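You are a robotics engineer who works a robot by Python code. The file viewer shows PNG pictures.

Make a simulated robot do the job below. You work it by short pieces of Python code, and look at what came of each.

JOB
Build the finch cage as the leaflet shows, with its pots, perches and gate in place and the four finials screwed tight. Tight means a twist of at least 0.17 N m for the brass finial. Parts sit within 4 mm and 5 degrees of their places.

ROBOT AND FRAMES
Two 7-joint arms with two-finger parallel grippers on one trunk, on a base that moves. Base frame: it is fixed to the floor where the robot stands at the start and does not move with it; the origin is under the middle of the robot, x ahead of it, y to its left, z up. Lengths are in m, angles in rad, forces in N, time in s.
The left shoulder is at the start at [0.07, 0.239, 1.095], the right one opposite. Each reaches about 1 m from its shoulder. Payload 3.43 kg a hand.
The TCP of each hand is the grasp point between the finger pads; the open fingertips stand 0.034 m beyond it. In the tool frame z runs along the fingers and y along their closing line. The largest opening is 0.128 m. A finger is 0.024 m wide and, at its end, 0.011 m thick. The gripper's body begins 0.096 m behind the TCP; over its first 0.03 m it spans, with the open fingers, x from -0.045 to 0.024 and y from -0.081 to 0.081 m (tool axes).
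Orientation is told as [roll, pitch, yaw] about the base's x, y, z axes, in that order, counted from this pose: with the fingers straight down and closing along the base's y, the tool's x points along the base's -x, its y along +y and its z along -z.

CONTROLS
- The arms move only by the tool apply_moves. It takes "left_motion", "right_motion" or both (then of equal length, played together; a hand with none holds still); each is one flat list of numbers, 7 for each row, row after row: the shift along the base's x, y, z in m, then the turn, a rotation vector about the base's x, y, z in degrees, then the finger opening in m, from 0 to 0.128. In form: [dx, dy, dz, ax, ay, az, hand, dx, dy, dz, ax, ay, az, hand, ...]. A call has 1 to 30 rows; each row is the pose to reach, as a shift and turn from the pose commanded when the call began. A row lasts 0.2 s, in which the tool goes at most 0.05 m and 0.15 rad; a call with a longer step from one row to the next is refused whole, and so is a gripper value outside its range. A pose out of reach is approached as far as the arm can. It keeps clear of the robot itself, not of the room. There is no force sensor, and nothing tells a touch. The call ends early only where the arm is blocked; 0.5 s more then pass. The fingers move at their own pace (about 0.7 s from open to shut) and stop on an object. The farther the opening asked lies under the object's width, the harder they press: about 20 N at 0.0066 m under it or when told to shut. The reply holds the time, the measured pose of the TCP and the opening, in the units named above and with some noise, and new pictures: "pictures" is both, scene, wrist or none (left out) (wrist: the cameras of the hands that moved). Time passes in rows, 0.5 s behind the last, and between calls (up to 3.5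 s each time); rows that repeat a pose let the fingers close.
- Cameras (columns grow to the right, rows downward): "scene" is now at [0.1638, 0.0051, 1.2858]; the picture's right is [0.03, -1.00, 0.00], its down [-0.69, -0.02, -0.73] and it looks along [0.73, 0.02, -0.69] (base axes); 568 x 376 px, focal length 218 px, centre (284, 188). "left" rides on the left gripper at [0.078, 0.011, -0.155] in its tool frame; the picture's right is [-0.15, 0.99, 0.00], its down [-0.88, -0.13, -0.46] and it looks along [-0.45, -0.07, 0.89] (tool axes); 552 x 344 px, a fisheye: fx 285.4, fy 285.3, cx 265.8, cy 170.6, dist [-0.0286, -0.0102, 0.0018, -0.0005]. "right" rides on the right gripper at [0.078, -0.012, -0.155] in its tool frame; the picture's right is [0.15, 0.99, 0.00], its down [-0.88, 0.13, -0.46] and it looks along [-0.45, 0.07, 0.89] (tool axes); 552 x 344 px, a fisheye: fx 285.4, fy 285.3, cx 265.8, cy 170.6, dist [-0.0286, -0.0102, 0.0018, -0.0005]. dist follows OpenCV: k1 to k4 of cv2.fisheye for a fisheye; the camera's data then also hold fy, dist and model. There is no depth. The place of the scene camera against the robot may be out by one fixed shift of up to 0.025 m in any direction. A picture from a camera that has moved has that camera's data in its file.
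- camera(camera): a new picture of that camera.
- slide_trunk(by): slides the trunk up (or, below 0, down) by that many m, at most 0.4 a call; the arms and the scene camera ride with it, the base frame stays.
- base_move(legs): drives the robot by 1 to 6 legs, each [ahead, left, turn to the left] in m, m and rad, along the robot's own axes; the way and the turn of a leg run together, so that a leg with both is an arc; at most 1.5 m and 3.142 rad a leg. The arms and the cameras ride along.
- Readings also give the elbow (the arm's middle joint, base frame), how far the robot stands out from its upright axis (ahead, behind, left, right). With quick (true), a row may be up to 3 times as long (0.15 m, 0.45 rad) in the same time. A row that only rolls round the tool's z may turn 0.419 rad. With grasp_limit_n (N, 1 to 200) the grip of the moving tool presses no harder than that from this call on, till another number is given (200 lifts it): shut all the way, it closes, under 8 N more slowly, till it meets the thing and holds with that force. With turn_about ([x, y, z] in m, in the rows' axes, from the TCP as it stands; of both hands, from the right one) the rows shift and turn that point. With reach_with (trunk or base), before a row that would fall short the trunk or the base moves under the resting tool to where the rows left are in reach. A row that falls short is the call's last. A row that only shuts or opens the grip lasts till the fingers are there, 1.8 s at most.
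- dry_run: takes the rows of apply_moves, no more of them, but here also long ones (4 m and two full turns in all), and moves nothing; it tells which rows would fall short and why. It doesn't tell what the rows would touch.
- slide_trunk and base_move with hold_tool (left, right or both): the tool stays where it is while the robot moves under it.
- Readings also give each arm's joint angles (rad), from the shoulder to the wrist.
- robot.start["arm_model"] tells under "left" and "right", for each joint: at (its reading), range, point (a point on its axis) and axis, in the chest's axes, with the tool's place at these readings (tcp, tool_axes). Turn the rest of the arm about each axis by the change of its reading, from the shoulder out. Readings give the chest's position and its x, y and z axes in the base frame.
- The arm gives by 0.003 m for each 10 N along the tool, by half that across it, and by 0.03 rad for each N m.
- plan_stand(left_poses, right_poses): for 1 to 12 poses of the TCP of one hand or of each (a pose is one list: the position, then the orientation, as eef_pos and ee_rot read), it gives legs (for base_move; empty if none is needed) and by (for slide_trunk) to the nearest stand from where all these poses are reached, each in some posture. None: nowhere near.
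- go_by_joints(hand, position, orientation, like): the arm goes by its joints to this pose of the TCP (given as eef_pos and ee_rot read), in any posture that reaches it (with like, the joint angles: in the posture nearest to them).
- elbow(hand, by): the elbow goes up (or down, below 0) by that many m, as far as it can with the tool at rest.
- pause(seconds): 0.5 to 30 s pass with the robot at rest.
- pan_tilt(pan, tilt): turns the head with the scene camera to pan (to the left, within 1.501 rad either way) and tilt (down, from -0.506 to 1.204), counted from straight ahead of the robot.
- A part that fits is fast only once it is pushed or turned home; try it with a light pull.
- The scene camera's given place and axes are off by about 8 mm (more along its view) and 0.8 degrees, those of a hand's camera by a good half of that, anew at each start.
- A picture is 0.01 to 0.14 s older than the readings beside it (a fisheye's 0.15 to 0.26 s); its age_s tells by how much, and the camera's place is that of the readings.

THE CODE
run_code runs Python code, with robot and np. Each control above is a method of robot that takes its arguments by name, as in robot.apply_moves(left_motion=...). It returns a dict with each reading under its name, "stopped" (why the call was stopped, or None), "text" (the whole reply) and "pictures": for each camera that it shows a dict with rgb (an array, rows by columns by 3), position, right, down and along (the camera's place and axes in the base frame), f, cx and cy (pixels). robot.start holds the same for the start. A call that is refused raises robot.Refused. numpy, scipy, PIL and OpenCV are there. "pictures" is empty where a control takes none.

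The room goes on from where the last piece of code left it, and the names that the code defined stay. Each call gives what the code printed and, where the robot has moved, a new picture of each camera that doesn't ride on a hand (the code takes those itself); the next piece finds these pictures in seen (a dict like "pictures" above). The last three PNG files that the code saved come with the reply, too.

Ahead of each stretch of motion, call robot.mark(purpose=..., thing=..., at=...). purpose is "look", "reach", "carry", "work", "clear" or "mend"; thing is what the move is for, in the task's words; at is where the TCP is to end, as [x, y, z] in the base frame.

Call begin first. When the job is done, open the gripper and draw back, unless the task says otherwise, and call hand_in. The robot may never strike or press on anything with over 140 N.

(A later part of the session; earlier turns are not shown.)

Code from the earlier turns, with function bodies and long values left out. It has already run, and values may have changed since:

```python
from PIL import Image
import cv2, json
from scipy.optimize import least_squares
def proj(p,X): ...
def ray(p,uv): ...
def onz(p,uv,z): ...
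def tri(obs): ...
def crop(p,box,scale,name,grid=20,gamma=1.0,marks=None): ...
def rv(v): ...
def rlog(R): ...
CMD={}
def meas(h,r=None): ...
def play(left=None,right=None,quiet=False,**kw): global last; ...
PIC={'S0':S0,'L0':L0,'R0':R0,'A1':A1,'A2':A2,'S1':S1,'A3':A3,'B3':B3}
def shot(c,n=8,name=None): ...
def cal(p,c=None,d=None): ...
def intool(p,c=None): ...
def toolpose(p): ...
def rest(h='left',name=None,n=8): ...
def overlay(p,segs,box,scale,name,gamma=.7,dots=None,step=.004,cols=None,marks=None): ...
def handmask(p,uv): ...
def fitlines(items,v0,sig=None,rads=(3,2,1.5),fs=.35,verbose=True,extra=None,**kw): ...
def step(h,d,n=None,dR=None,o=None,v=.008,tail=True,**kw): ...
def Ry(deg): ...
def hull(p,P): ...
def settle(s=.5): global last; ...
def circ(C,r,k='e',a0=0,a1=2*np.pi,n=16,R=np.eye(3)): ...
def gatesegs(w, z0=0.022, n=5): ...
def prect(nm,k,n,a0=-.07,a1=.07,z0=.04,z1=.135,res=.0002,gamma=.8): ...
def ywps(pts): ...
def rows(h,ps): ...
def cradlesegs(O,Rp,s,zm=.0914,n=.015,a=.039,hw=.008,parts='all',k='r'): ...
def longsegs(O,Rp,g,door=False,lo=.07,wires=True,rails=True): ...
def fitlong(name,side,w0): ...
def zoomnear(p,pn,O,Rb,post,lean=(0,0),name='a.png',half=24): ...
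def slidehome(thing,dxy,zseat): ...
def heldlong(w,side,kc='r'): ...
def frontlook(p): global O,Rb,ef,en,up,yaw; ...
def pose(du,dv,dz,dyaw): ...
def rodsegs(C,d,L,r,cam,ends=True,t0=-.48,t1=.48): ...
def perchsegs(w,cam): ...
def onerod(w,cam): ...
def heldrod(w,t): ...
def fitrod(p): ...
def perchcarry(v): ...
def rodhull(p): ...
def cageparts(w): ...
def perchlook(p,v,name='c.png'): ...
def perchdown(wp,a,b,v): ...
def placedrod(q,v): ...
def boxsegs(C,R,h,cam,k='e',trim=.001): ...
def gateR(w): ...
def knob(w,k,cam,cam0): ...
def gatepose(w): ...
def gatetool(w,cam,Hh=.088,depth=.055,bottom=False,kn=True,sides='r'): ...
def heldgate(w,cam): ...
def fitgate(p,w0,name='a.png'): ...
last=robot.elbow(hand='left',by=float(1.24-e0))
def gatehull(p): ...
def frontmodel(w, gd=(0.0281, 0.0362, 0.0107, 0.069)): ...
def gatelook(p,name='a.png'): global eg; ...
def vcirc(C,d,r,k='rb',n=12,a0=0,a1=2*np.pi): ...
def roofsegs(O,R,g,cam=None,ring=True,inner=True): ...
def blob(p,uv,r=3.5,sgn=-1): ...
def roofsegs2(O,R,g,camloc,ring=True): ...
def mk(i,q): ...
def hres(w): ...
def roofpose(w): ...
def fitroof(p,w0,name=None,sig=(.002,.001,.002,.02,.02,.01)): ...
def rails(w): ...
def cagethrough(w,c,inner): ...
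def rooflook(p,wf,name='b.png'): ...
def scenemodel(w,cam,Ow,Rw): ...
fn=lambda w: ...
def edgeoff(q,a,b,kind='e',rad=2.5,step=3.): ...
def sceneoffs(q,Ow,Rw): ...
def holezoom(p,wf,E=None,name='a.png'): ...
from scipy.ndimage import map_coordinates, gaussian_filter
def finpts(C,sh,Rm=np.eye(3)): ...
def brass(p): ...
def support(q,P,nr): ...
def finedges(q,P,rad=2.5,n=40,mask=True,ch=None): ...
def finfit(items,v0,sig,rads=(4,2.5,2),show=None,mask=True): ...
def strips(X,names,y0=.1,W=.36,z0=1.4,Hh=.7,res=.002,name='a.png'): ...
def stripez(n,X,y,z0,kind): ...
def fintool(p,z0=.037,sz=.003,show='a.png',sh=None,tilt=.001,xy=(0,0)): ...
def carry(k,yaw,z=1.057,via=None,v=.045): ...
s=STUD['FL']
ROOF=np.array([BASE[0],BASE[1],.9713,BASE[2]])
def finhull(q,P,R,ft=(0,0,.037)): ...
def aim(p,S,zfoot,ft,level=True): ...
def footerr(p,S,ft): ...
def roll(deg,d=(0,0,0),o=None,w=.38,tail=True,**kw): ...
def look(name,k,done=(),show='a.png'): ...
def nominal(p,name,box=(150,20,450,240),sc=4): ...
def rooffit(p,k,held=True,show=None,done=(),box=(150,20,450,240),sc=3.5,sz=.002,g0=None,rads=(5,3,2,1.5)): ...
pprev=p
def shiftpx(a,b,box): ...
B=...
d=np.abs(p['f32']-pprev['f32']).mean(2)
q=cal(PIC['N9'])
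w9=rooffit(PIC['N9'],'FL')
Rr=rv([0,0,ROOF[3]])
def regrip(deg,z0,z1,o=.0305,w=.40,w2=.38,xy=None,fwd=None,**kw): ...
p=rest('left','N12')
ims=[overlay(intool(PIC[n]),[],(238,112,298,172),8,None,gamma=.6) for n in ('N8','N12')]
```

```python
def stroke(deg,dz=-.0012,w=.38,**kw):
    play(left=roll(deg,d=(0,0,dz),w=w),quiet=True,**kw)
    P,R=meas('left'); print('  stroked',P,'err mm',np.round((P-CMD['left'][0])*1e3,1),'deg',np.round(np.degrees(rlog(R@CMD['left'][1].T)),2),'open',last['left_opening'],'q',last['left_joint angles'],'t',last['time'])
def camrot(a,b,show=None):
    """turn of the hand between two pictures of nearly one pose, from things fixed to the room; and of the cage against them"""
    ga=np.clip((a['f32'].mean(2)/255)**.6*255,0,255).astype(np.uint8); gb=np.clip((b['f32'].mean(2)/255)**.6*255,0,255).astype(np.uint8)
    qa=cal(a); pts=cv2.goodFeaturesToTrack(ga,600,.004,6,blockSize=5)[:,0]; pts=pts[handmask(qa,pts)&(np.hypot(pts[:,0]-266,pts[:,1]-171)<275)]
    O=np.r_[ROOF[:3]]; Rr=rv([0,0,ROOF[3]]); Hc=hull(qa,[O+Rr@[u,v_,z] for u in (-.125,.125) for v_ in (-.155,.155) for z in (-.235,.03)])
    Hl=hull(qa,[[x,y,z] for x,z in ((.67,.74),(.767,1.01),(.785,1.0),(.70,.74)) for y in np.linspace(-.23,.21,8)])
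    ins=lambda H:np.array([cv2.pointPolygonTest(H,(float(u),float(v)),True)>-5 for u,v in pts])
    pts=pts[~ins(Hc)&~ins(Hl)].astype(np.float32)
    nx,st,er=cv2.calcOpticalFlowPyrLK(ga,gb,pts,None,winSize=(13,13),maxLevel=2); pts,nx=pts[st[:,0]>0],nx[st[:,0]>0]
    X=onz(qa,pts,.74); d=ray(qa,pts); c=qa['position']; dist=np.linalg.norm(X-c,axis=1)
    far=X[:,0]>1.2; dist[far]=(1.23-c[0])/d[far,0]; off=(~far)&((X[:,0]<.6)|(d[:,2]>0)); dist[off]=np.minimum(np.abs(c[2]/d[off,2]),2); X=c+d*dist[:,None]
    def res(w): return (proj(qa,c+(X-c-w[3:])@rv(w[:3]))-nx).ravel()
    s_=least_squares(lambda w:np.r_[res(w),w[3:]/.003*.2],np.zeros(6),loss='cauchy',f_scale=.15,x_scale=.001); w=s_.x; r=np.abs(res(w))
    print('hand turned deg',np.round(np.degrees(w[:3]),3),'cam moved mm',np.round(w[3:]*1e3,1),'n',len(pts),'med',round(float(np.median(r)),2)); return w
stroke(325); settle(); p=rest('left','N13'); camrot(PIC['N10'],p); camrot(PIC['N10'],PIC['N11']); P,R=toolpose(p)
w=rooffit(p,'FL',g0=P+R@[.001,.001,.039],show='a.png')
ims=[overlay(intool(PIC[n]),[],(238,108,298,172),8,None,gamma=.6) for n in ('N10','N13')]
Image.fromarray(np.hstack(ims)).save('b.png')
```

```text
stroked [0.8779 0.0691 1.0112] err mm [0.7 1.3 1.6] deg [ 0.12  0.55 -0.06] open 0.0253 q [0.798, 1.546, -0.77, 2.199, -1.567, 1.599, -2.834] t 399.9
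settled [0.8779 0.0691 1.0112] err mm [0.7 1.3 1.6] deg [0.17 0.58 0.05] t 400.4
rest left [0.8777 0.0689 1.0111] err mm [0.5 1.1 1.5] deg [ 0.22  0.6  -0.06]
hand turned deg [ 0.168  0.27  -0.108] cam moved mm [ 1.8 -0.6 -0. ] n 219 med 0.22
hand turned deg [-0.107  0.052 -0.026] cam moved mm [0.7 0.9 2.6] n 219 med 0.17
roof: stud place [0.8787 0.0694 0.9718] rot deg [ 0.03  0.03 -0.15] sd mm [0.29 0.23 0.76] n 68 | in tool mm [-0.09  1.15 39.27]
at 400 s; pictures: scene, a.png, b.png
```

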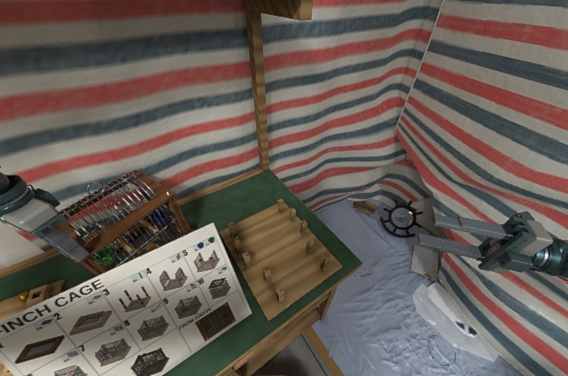

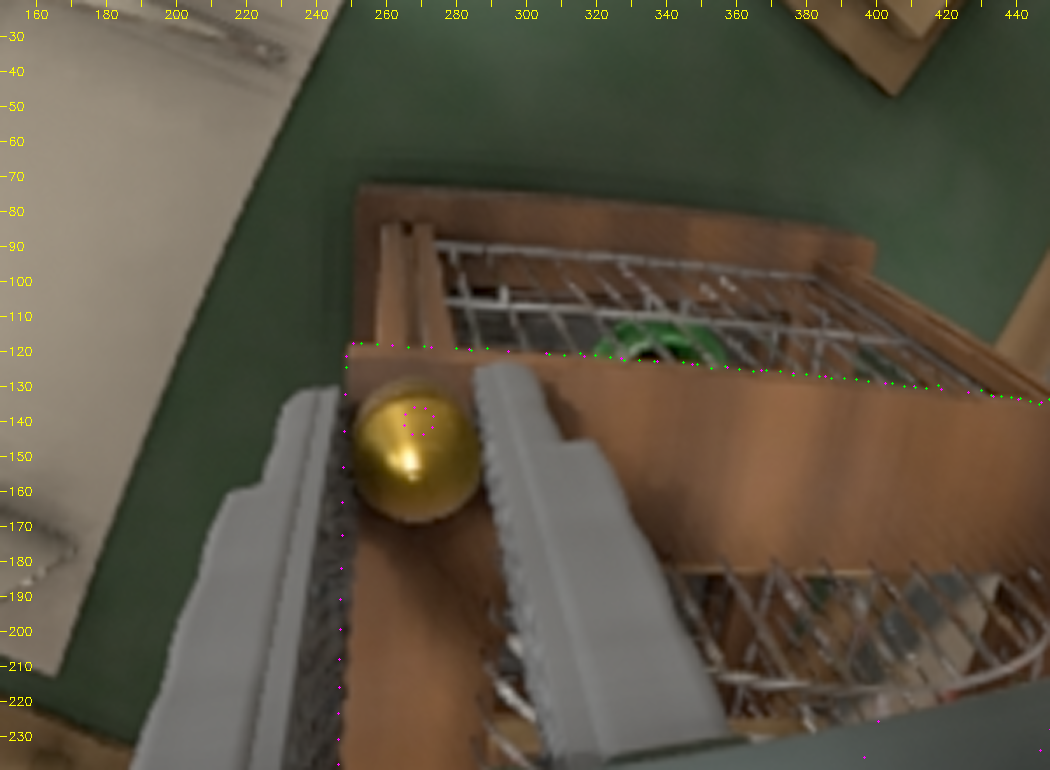

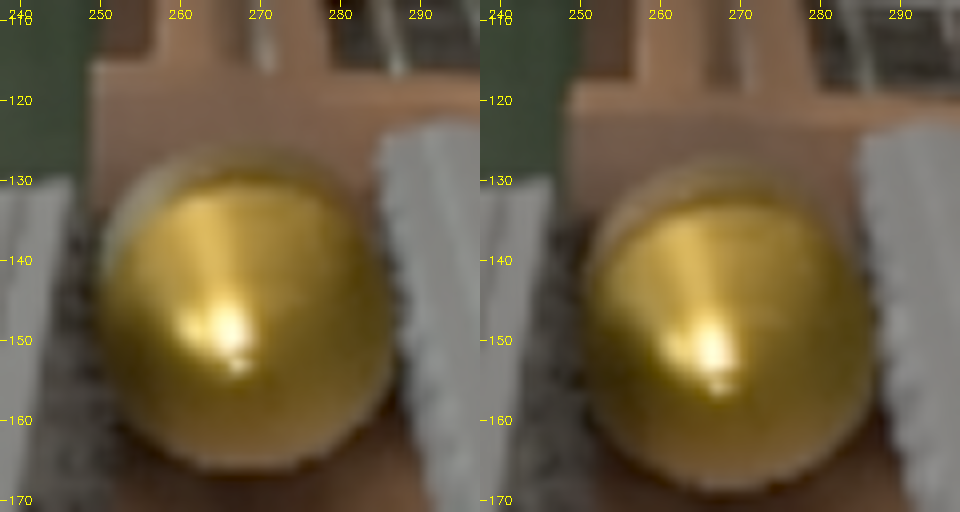

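```python
def cycle(name,ref,k,deg=325,z0=1.0105,z1=1.0090,done=(),xy=None,**kw):
    regrip(deg,z0,z1,fwd=0,xy=xy,**kw); pa=shot('left',8,name+'a')
    stroke(deg,z1-z0); settle(); p=rest('left',name); P,R=toolpose(p)
    if ref: camrot(PIC[ref],p)
    return p
p=cycle('N14','N10','FL'); P,R=toolpose(p)
w=rooffit(p,'FL',g0=P+R@[.001,.001,.039],show='a.png')
ims=[overlay(intool(PIC[n]),[],(238,108,298,172),8,None,gamma=.6) for n in ('N10','N13','N14')]
Image.fromarray(np.hstack(ims)).save('b.png')
```

```text
regripped [0.8775 0.069  1.0114] err mm [0.3 1.2 0.9] deg [0.51 0.23 0.05] open 0.0247 q7 2.847 t 404.7
  stroked [0.877  0.0679 1.0096] err mm [-0.2  0.1  0.6] deg [ 0.27  0.44 -0.06] open 0.0247 q [0.63, 1.539, -0.599, 2.203, -1.576, 1.609, -2.829] t 408.5
settled [0.877  0.0679 1.0096] err mm [-0.2  0.1  0.6] deg [ 0.27  0.44 -0.06] t 409.0
rest left [0.8765 0.068  1.0087] err mm [-0.7  0.2 -0.3] deg [0.42 0.35 0.01]
hand turned deg [ 0.355  0.04  -0.076] cam moved mm [ 0.6 -1.2 -1.1] n 219 med 0.18
roof: stud place [0.8772 0.0683 0.9707] rot deg [ 0.04 -0.01  0.04] sd mm [0.29 0.23 0.76] n 67 | in tool mm [-0.09  0.6  38.07]
at 409 s; pictures: scene, a.png, b.png
```

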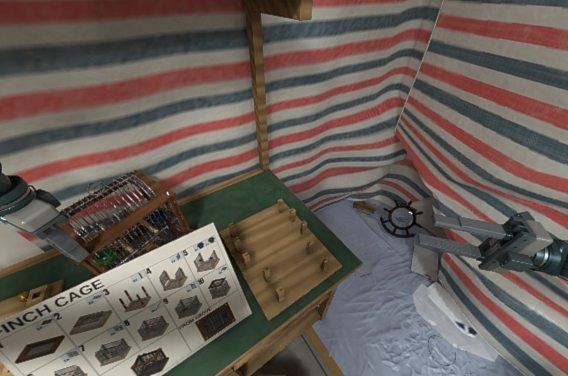

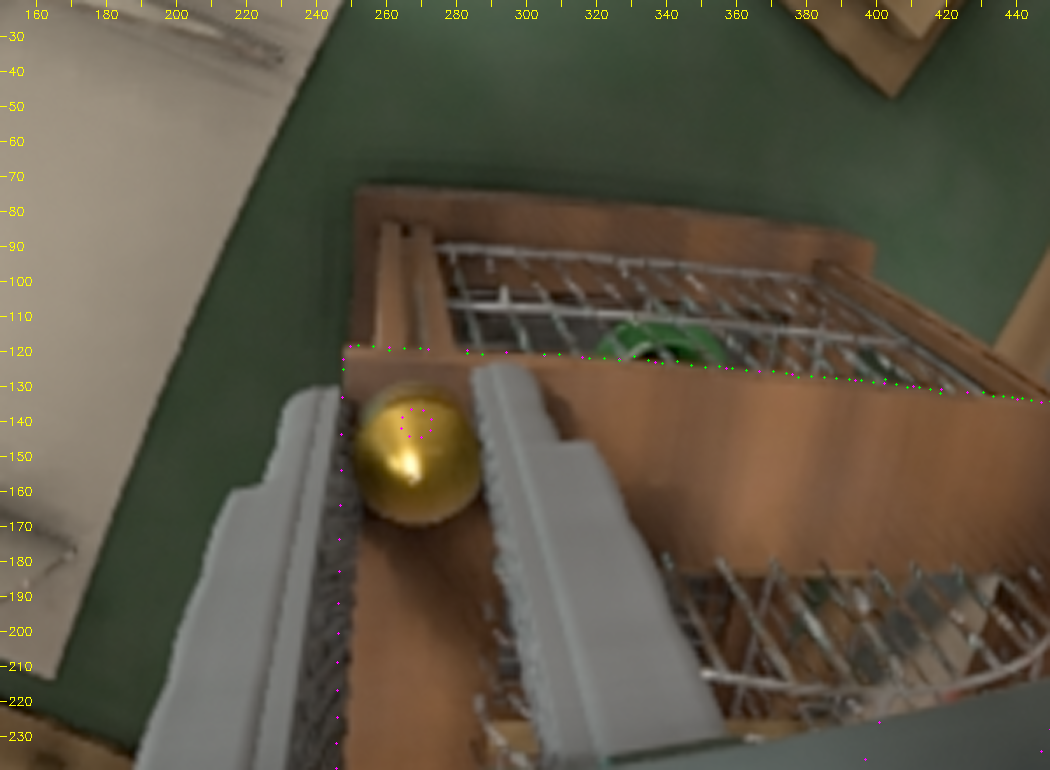

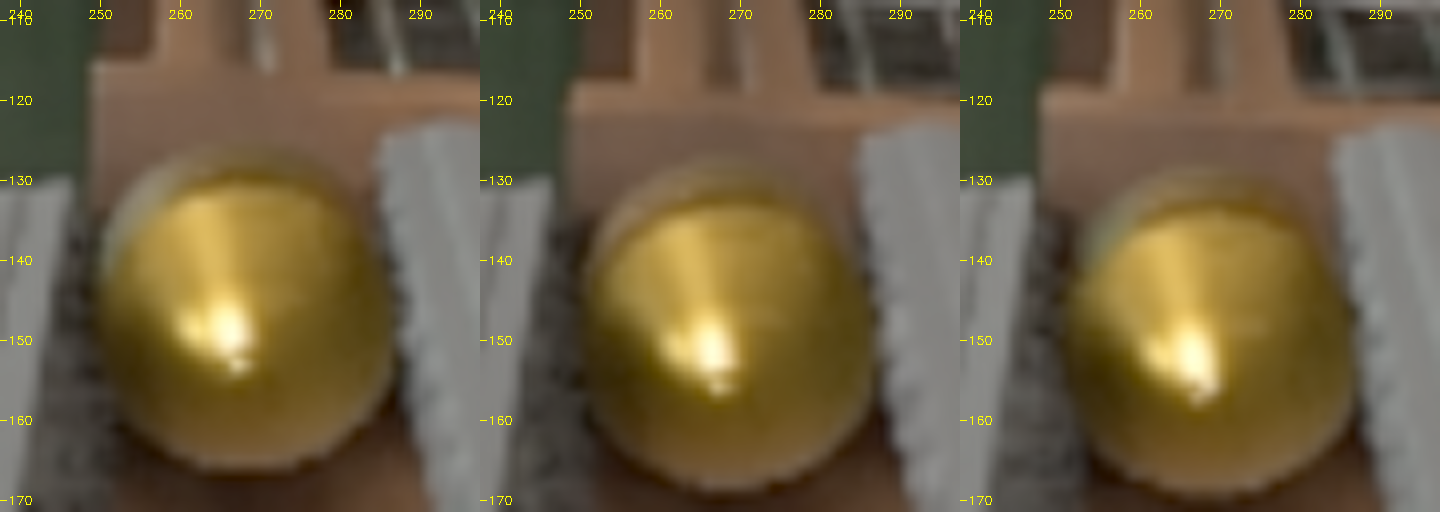

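```python
p=cycle('N15','N10','FL'); P,R=toolpose(p)
w=rooffit(p,'FL',g0=P+R@[.001,.001,.039],show='a.png')
ims=[overlay(intool(PIC[n]),[],(238,108,298,172),6,None,gamma=.6) for n in ('N10','N13','N14','N15','N8','N12','N14a','N15a')]
Image.fromarray(np.vstack([np.hstack(ims[:4]),np.hstack(ims[4:])])).save('b.png')
```

```text
regripped [0.8779 0.0676 1.0105] err mm [ 0.7 -0.2  0. ] deg [0.4  0.29 0.05] open 0.0246 q7 2.847 t 413.4
  stroked [0.8762 0.0684 1.0089] err mm [-1.   0.6 -0.1] deg [ 0.    0.32 -0.  ] open 0.0245 q [0.525, 1.548, -0.501, 2.204, -1.574, 1.597, -2.833] t 417.7
settled [0.8764 0.0686 1.0088] err mm [-0.8  0.8 -0.2] deg [ 0.    0.32 -0.  ] t 418.2
rest left [0.8771 0.0676 1.0088] err mm [-0.1 -0.2 -0.2] deg [-0.04  0.34  0.02]
hand turned deg [ 0.071 -0.016 -0.059] cam moved mm [ 0.1  0.6 -1.7] n 219 med 0.18
roof: stud place [0.8779 0.0673 0.9708] rot deg [ 0.02 -0.04 -0.1 ] sd mm [0.29 0.23 0.76] n 71 | in tool mm [-0.38  0.56 37.97]
at 418 s; pictures: scene, a.png, b.png
```

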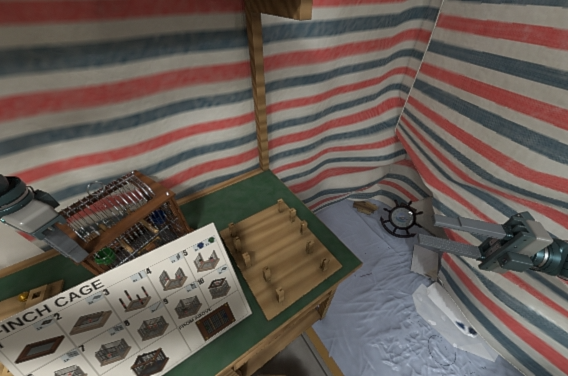

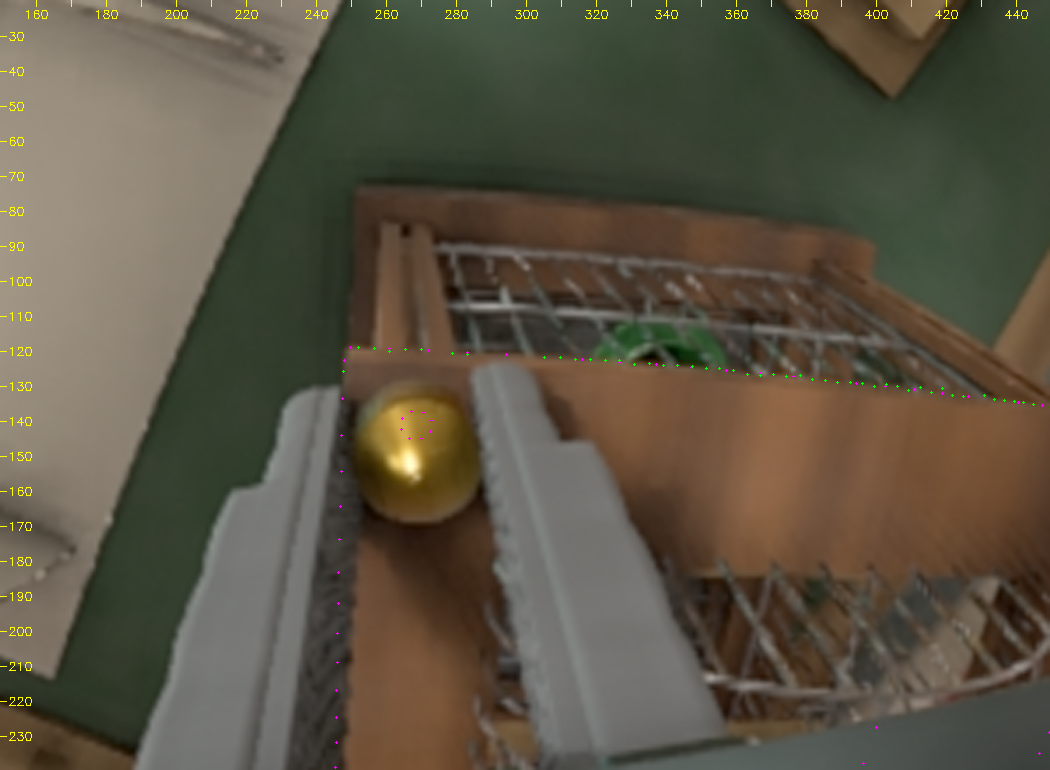

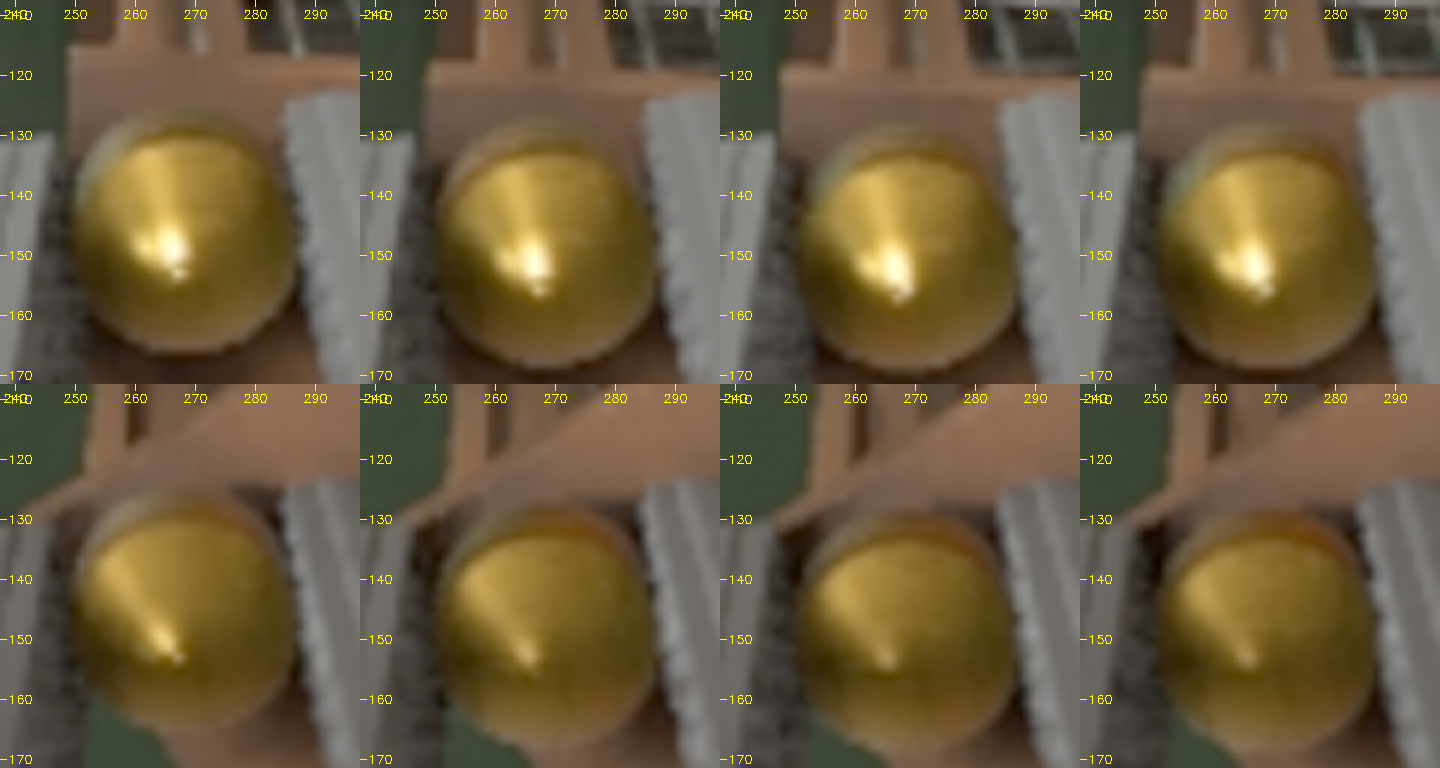

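```python
def hp(p,box=(244,122,294,172),sc=7,s1=.6,s2=2.2,k=9):
    x0,y0,x1,y1=box; g=np.log(p['f32'][...,:2].mean(2)+5); h=gaussian_filter(g,s1)-gaussian_filter(g,s2)
    return np.clip(cv2.resize(h[y0:y1,x0:x1],None,fx=sc,fy=sc,interpolation=cv2.INTER_CUBIC)*k*255+128,0,255).astype(np.uint8)
ims=[hp(PIC[n]) for n in ('N10','N13','N14','N15','N8','N12','N14a','N15a')]
Image.fromarray(np.vstack([np.hstack(ims[:4]),np.hstack(ims[4:])])).save('a.png')
for n in ('N8','N12','N14a','N15a'): rooffit(PIC[n],'FL')
```

```text
roof: stud place [0.8774 0.0683 0.9717] rot deg [-0.   -0.1  -0.06] sd mm [0.08 0.1  0.21] n 152 | in tool mm [ 1.3   0.47 41.29]
roof: stud place [0.879  0.0693 0.9715] rot deg [ 0.   -0.   -0.03] sd mm [0.08 0.11 0.22] n 150 | in tool mm [ 0.14  0.92 40.54]
roof: stud place [0.8773 0.068  0.9721] rot deg [ 0.13 -0.12  0.03] sd mm [0.08 0.11 0.21] n 155 | in tool mm [-0.63  0.85 39.73]
roof: stud place [0.8777 0.0683 0.9714] rot deg [ 0.02  0.02 -0.06] sd mm [0.08 0.11 0.22] n 156 | in tool mm [-0.07  0.01 38.63]
at 418 s; pictures: a.png
```

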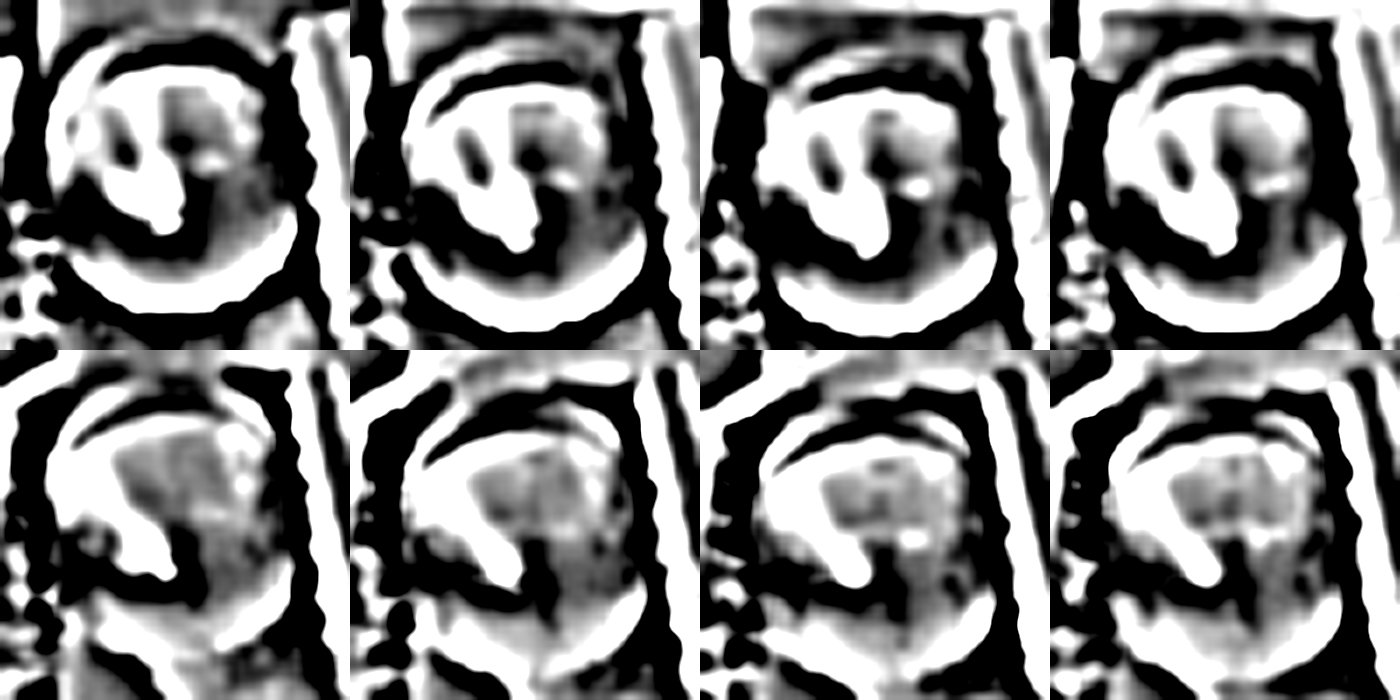

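```python
def findiff(a,b,box=(244,122,294,172),sc=8,k=14):
    x0,y0,x1,y1=box; A=np.log(a['f32'][...,:2].mean(2)+5).astype(np.float32); B=np.log(b['f32'][...,:2].mean(2)+5).astype(np.float32)
    A=cv2.resize(A[y0:y1,x0:x1],None,fx=4,fy=4,interpolation=cv2.INTER_CUBIC); B=cv2.resize(B[y0:y1,x0:x1],None,fx=4,fy=4,interpolation=cv2.INTER_CUBIC)
    yy,xx=np.mgrid[:A.shape[0],:A.shape[1]]; m=(np.hypot(xx-(268.5-x0)*4,yy-(149.5-y0)*4)<17*4).astype(np.uint8)
    cc,M=cv2.findTransformECC(A,B,np.eye(2,3,dtype=np.float32),cv2.MOTION_TRANSLATION,(3,100,1e-6),m,5)
    Bw=cv2.warpAffine(B,M,A.shape[::-1],flags=cv2.INTER_CUBIC|cv2.WARP_INVERSE_MAP); D=Bw-A; D=gaussian_filter(D,2)-gaussian_filter(D,10)
    return np.clip(cv2.resize(D,None,fx=sc/4,fy=sc/4)*k*255+128,0,255).astype(np.uint8)
ims=[findiff(PIC[a],PIC[b]) for a,b in (('N10','N13'),('N13','N14'),('N14','N15'),('N8','N12'),('N12','N14a'),('N14a','N15a'))]
Image.fromarray(np.vstack([np.hstack(ims[:3]),np.hstack(ims[3:])])).save('a.png')
```

```text
at 418 s; pictures: a.png
```

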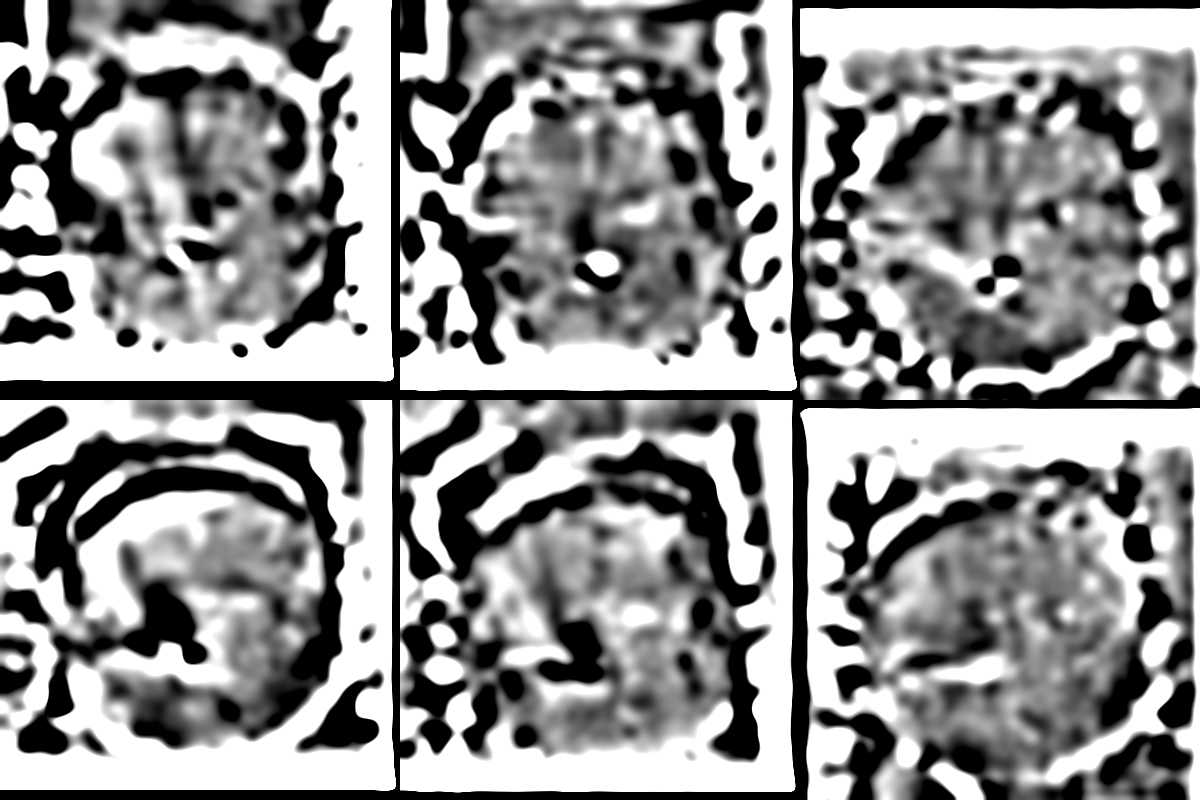

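```python
c=CMD['left']; play(left=[[c[0],c[1],.0305]],quiet=True); pA=rest('left','N16')
play(left=roll(-180,d=(0,0,.0008),w=.4,tail=False),quiet=True); settle(); pB=rest('left','N17')
for p_,nm in ((pA,'a.png'),(pB,'b.png')):
    P,R=toolpose(p_); w=rooffit(p_,'FL',g0=P+R@[0,.0005,.0385],show=nm,box=(180,60,380,210),sc=5); p_['roof']=w
ims=[overlay(intool(PIC[n]),[],(238,108,298,176),11,None,gamma=.6) for n in ('N16','N17')]
Image.fromarray(np.hstack(ims)).save('c.png')
```

```text
rest left [0.8781 0.0701 1.0102] err mm [0.9 2.3 1.2] deg [0.05 0.36 0.05]
settled [0.8768 0.0694 1.011 ] err mm [-0.4  1.6  1.2] deg [ 0.04 -0.14 -0.21] t 421.9
rest left [0.8779 0.0696 1.0113] err mm [0.7 1.8 1.5] deg [ 0.1  -0.31 -0.07]
roof: stud place [0.8782 0.0685 0.973 ] rot deg [-0.   -0.01 -0.06] sd mm [0.12 0.22 0.65] n 79 | in tool mm [-1.22 -0.79 37.23]
roof: stud place [0.8779 0.0688 0.9714] rot deg [ 0.01 -0.44  0.01] sd mm [0.05 0.2  0.18] n 142 | in tool mm [ 0.25  0.78 39.85]
at 422 s; pictures: scene, a.png, b.png, c.png
```

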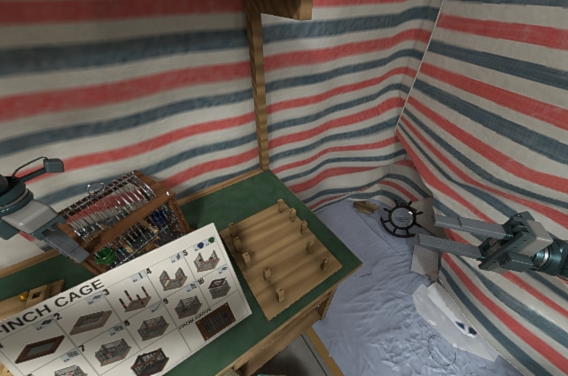

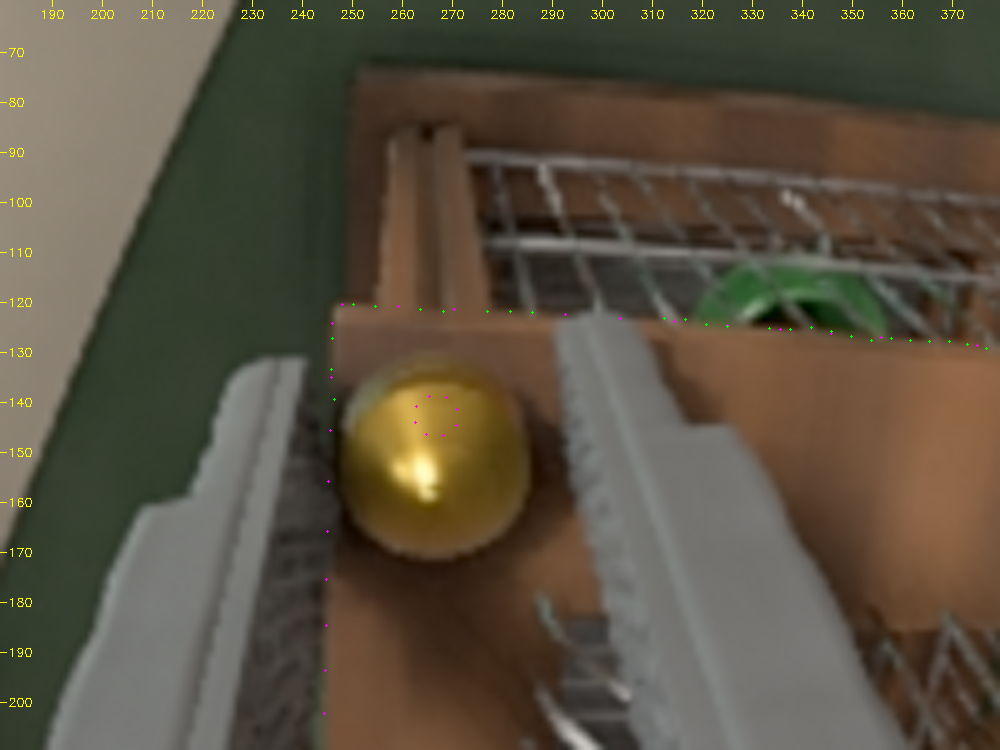

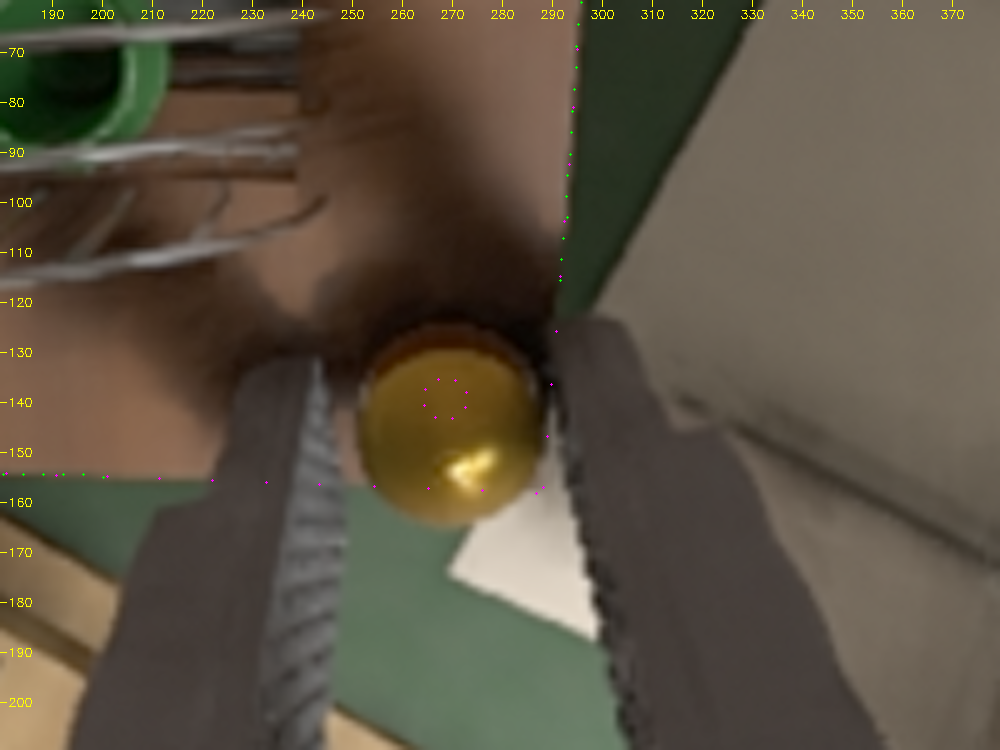

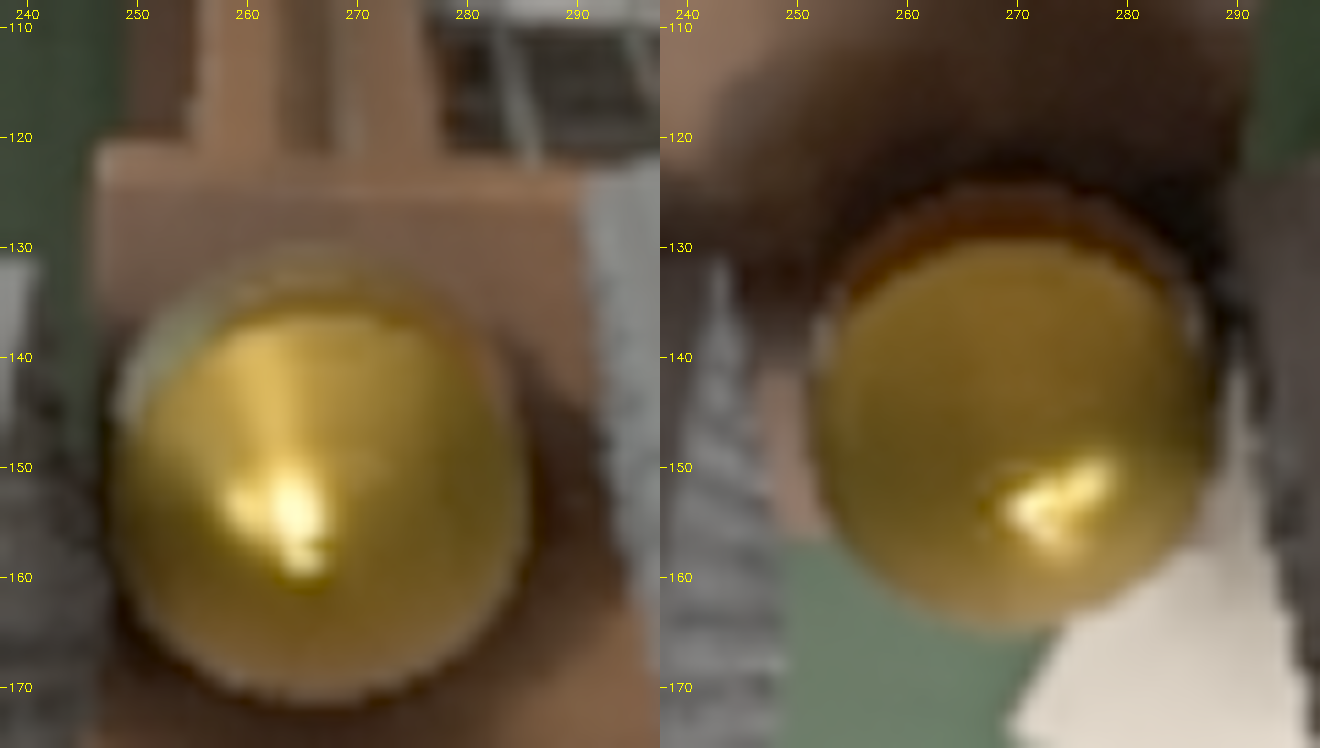

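```python
def roofcam(p,w):
    """the picture with its camera in the frame of the stud's place on the roof (axes as the base's)"""
    q=dict(cal(p)); T=rv(w[3:6]).T; q['position']=T@(q['position']-w[:3])
    for k_ in ('right','down','along'): q[k_]=T@q[k_]
    return q
def rimfit(qs,C0,r0=.0127,show=None,arcs=((-.75,.75),(2.0,4.28)),sz=.01,sr=.001):
    def mk(q):
        a=np.arctan2(*(q['position']-C0)[1::-1])
        return lambda w:sum([circ(w[:3],w[3],'e',a+a0,a+a1,int((a1-a0)*4)) for a0,a1 in arcs],[])
    items=[(q,mk(q)) for q in qs]
    w,sd,d=fitlines(items,np.r_[C0,r0],[.01,.01,sz,sr],rads=(2.5,1.5,1.2),step=2.5,verbose=False,mask=False)
    if show:
        ims=[]
        for (q,fn),dd in zip(items,d):
            c=proj(q,w[:3]).round().astype(int); ims.append(overlay(q,fn(w),(c[0]-26,c[1]-28,c[0]+26,c[1]+24),9,None,gamma=.6,dots=dd,step=.002))
        Image.fromarray(np.hstack(ims)).save(show)
    print('rim mm',np.round(w*1e3,2),'sd',np.round(sd*1e3,2)); return w
qs=[roofcam(p_,p_['roof']) for p_ in (pA,pB)]
X,e=tri([(qs[0],(266.4,153.8)),(qs[1],(269.7,147.0))]); print(X*1e3,e)
rimfit(qs,X,show='a.png')
# the same rim while the finial stood on the board
print('on the board:'); rimfit([cal(PIC[n]) for n in ('N1','N2','Y7','Y6','Y1','Y2')],np.array([.7997,.4078,.7625]),show='b.png')
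```

```text
[-0.0127 -1.0626 17.5306] [array([ 0., -0.]), array([ 0., -0.])]
rim mm [-0.04 -1.02 18.4  12.46] sd [0.11 0.08 0.17 0.06]
on the board:
rim mm [799.33 407.57 765.52  12.18] sd [0.09 0.09 0.15 0.06]
at 422 s; pictures: a.png
```

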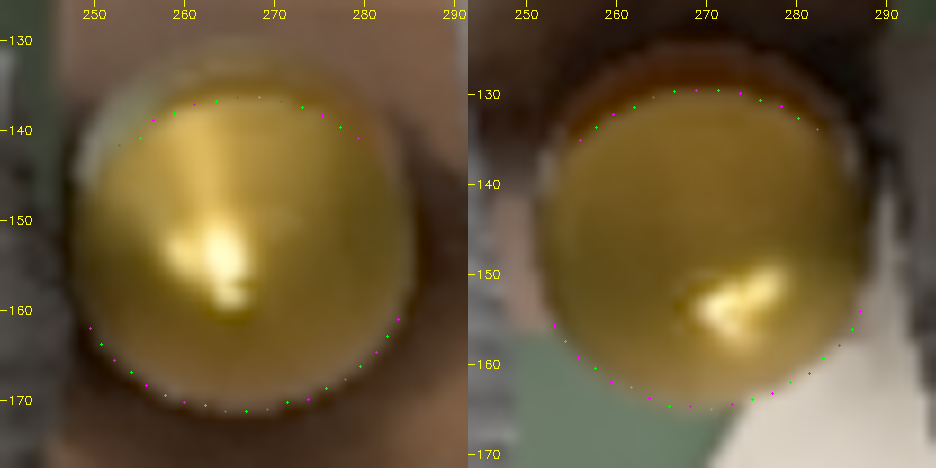

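```python
regrip(145,1.0105,1.009,fwd=0); pa=shot('left',8,'N18a')
stroke(310,-.0012); stroke(15,0); settle(); p=rest('left','N18'); camrot(PIC['N10'],p); print(last['left_opening'])
P,R=toolpose(p); w=rooffit(p,'FL',g0=P+R@[.001,.001,.039],show='a.png')
```

```text
regripped [0.8766 0.0698 1.0109] err mm [-0.6  2.   0.4] deg [ 0.63  0.29 -0.01] open 0.0251 q7 2.845 t 424.3
  stroked [0.8782 0.0681 1.0101] err mm [1.  0.3 0.8] deg [-0.19  0.31  0.23] open 0.0243 q [0.468, 1.543, -0.438, 2.199, -1.573, 1.599, -2.573] t 428.1
  stroked [0.8764 0.0693 1.0101] err mm [-0.8  1.5  0.8] deg [-0.19  0.4   0.34] open 0.0254 q [0.464, 1.546, -0.438, 2.201, -1.573, 1.595, -2.833] t 429.1
settled [0.8765 0.0693 1.0101] err mm [-0.7  1.5  0.8] deg [-0.19  0.4   0.28] t 429.6
rest left [0.8775 0.0688 1.0104] err mm [0.3 1.  1.1] deg [-0.11  0.41  0.19]
hand turned deg [-0.07   0.155  0.165] cam moved mm [ 0.8  0.5 -1.4] n 219 med 0.25
0.0253
roof: stud place [0.8787 0.0692 0.9719] rot deg [-0.01 -0.08 -0.69] sd mm [0.29 0.23 0.77] n 68 | in tool mm [-0.06  1.3  38.42]
at 430 s; pictures: scene, a.png
```

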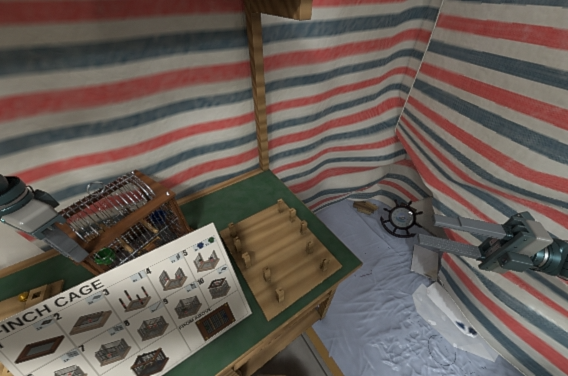

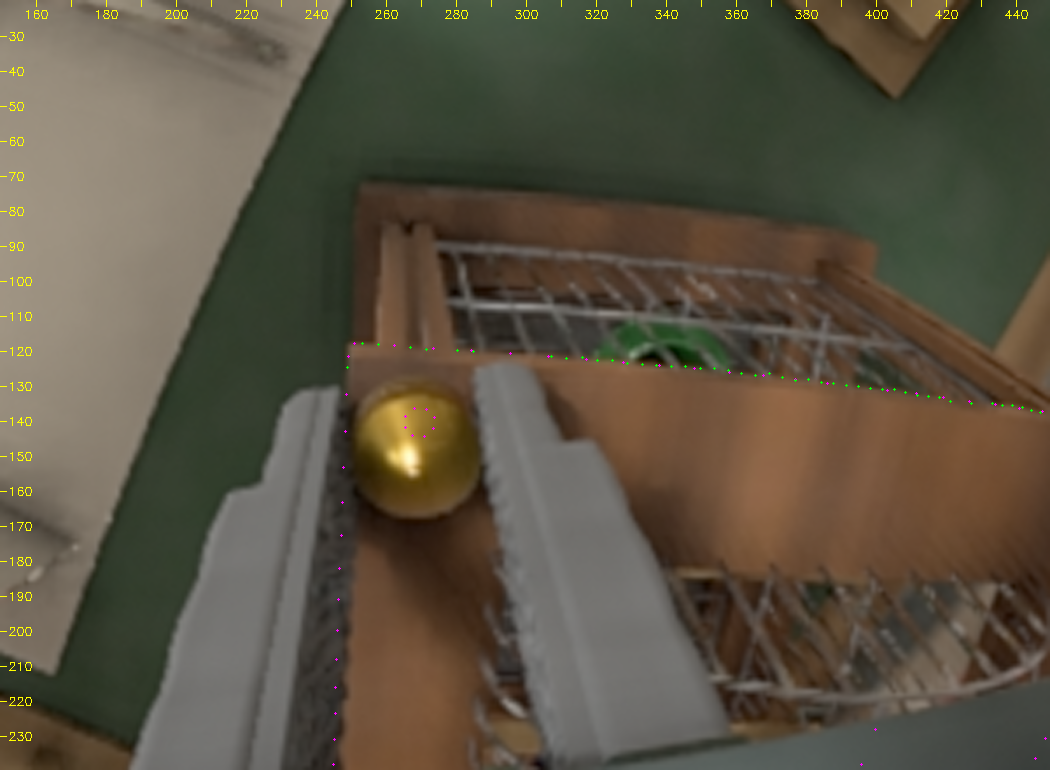

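```python
print('base shift px',[shiftpx(PIC['N15'],p,B[k_]) for k_ in ('baseedge','basefar','board','leaffoot')])
regrip(62,1.0092,1.0092,fwd=0,grasp_limit_n=19)
def twist(degs):
    for a in degs:
        play(left=roll(a,w=.2),quiet=True); P,R=meas('left'); e=np.degrees(rlog(R@CMD['left'][1].T))
        print(f'  +{a}: lag {e[2]:.2f} deg ~ {np.radians(e[2])/.03:.2f} N m, open',last['left_opening'],'err mm',np.round((P-CMD['left'][0])*1e3,1),'q7',last['left_joint angles'][6],'t',last['time'])
twist([22,10,10,10,10]); p=rest('left','N19'); camrot(PIC['N15'],p); P,R=toolpose(p); w=rooffit(p,'FL',g0=P+R@[.001,.001,.039],show='a.png')
print('base shift px',[shiftpx(PIC['N15'],p,B[k_]) for k_ in ('baseedge','basefar','board','leaffoot')])
```

```text
base shift px [(array([ 1.02, -0.36], dtype=float32), 0.952), (array([0.61, 0.26], dtype=float32), 0.898), (array([0.92, 0.17], dtype=float32), 0.995), (array([ 0.9 , -0.48], dtype=float32), 0.945)]
regripped [0.8766 0.069  1.0096] err mm [-0.6  1.2  0.4] deg [0.13 0.38 0.28] open 0.0242 q7 -1.749 t 431.5
  +22: lag 0.27 deg ~ 0.16 N m, open 0.0253 err mm [-0.6  1.4  0.5] q7 -2.135 t 432.7
  +10: lag 0.36 deg ~ 0.21 N m, open 0.0254 err mm [-0.7  1.3  0.7] q7 -2.306 t 433.5
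  +10: lag -0.07 deg ~ -0.04 N m, open 0.0248 err mm [-1.2  1.2  0.8] q7 -2.489 t 434.4
  +10: lag 0.31 deg ~ 0.18 N m, open 0.0241 err mm [-0.9  1.   1. ] q7 -2.655 t 435.3
  +10: lag 0.51 deg ~ 0.30 N m, open 0.0245 err mm [-1.  -1.1  1.5] q7 -2.824 t 436.4
rest left [0.8769 0.0681 1.0115] err mm [-0.3  0.4  2.3] deg [0.32 0.44 0.52]
hand turned deg [-0.308  0.088  0.719] cam moved mm [ 0.  -0.3  0. ] n 208 med 0.15
roof: stud place [0.8777 0.0694 0.9733] rot deg [ 0.08 -0.05 -1.23] sd mm [0.29 0.22 0.77] n 71 | in tool mm [ 0.64  1.31 38.17]
base shift px [(array([ 1.69, -0.51], dtype=float32), 0.974), (array([0.53, 0.52], dtype=float32), 0.954), (array([1.68, 0.74], dtype=float32), 0.989), (array([ 1.61, -1.83], dtype=float32), 0.988)]
at 436 s; pictures: scene, a.png
```

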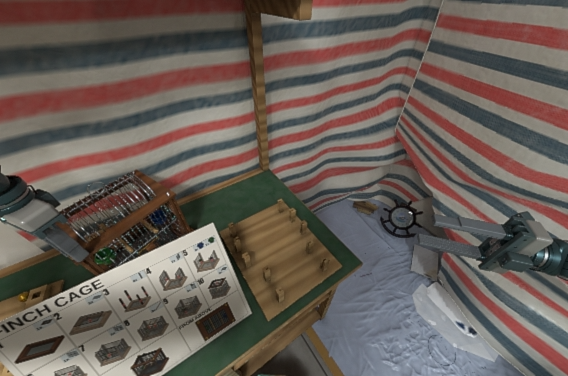

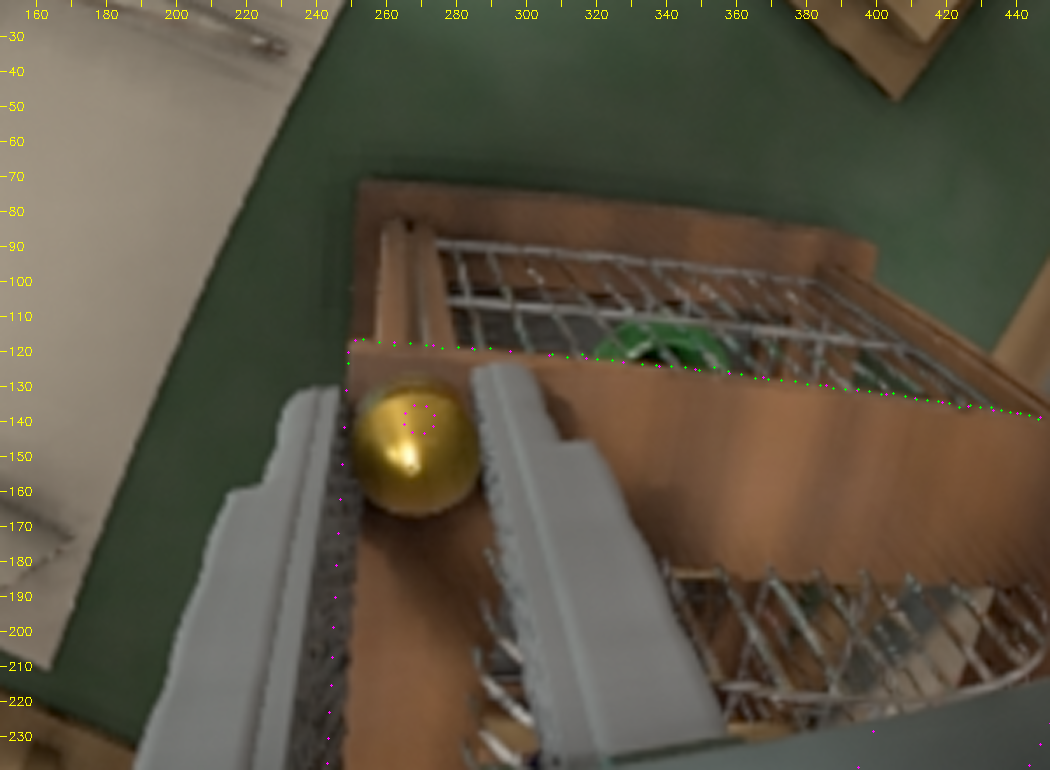

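```python
robot.mark(purpose='clear',thing='first finial',at=[float(s[0]),float(s[1]),1.05])
c=CMD['left']; play(left=[[c[0],c[1],.0305]],quiet=True); p=rest('left','N20'); P,R=toolpose(p); w=rooffit(p,'FL',g0=P+R@[.001,.001,.038],show='a.png',box=(200,60,500,260),sc=4)
camrot(PIC['N16'],p)
print('base shift px',[shiftpx(PIC['N16'],p,B[k_]) for k_ in ('baseedge','basefar','board','leaffoot')])
```

```text
rest left [0.876  0.0711 1.0103] err mm [-1.2  3.4  1.1] deg [-0.02  0.15 -0.07]
roof: stud place [0.8767 0.069  0.9723] rot deg [ 0.02 -0.04 -0.5 ] sd mm [0.2  0.23 0.71] n 71 | in tool mm [-1.89 -0.68 38.04]
hand turned deg [-0.085 -0.274 -0.058] cam moved mm [-1.   0.8  0. ] n 203 med 0.21
base shift px [(array([ 3.09, -0.03], dtype=float32), 0.966), (array([-0.68, -0.74], dtype=float32), 0.945), (array([-0.84, -0.44], dtype=float32), 0.974), (array([-0.83, -0.22], dtype=float32), 0.985)]
at 437 s; pictures: scene, a.png
```

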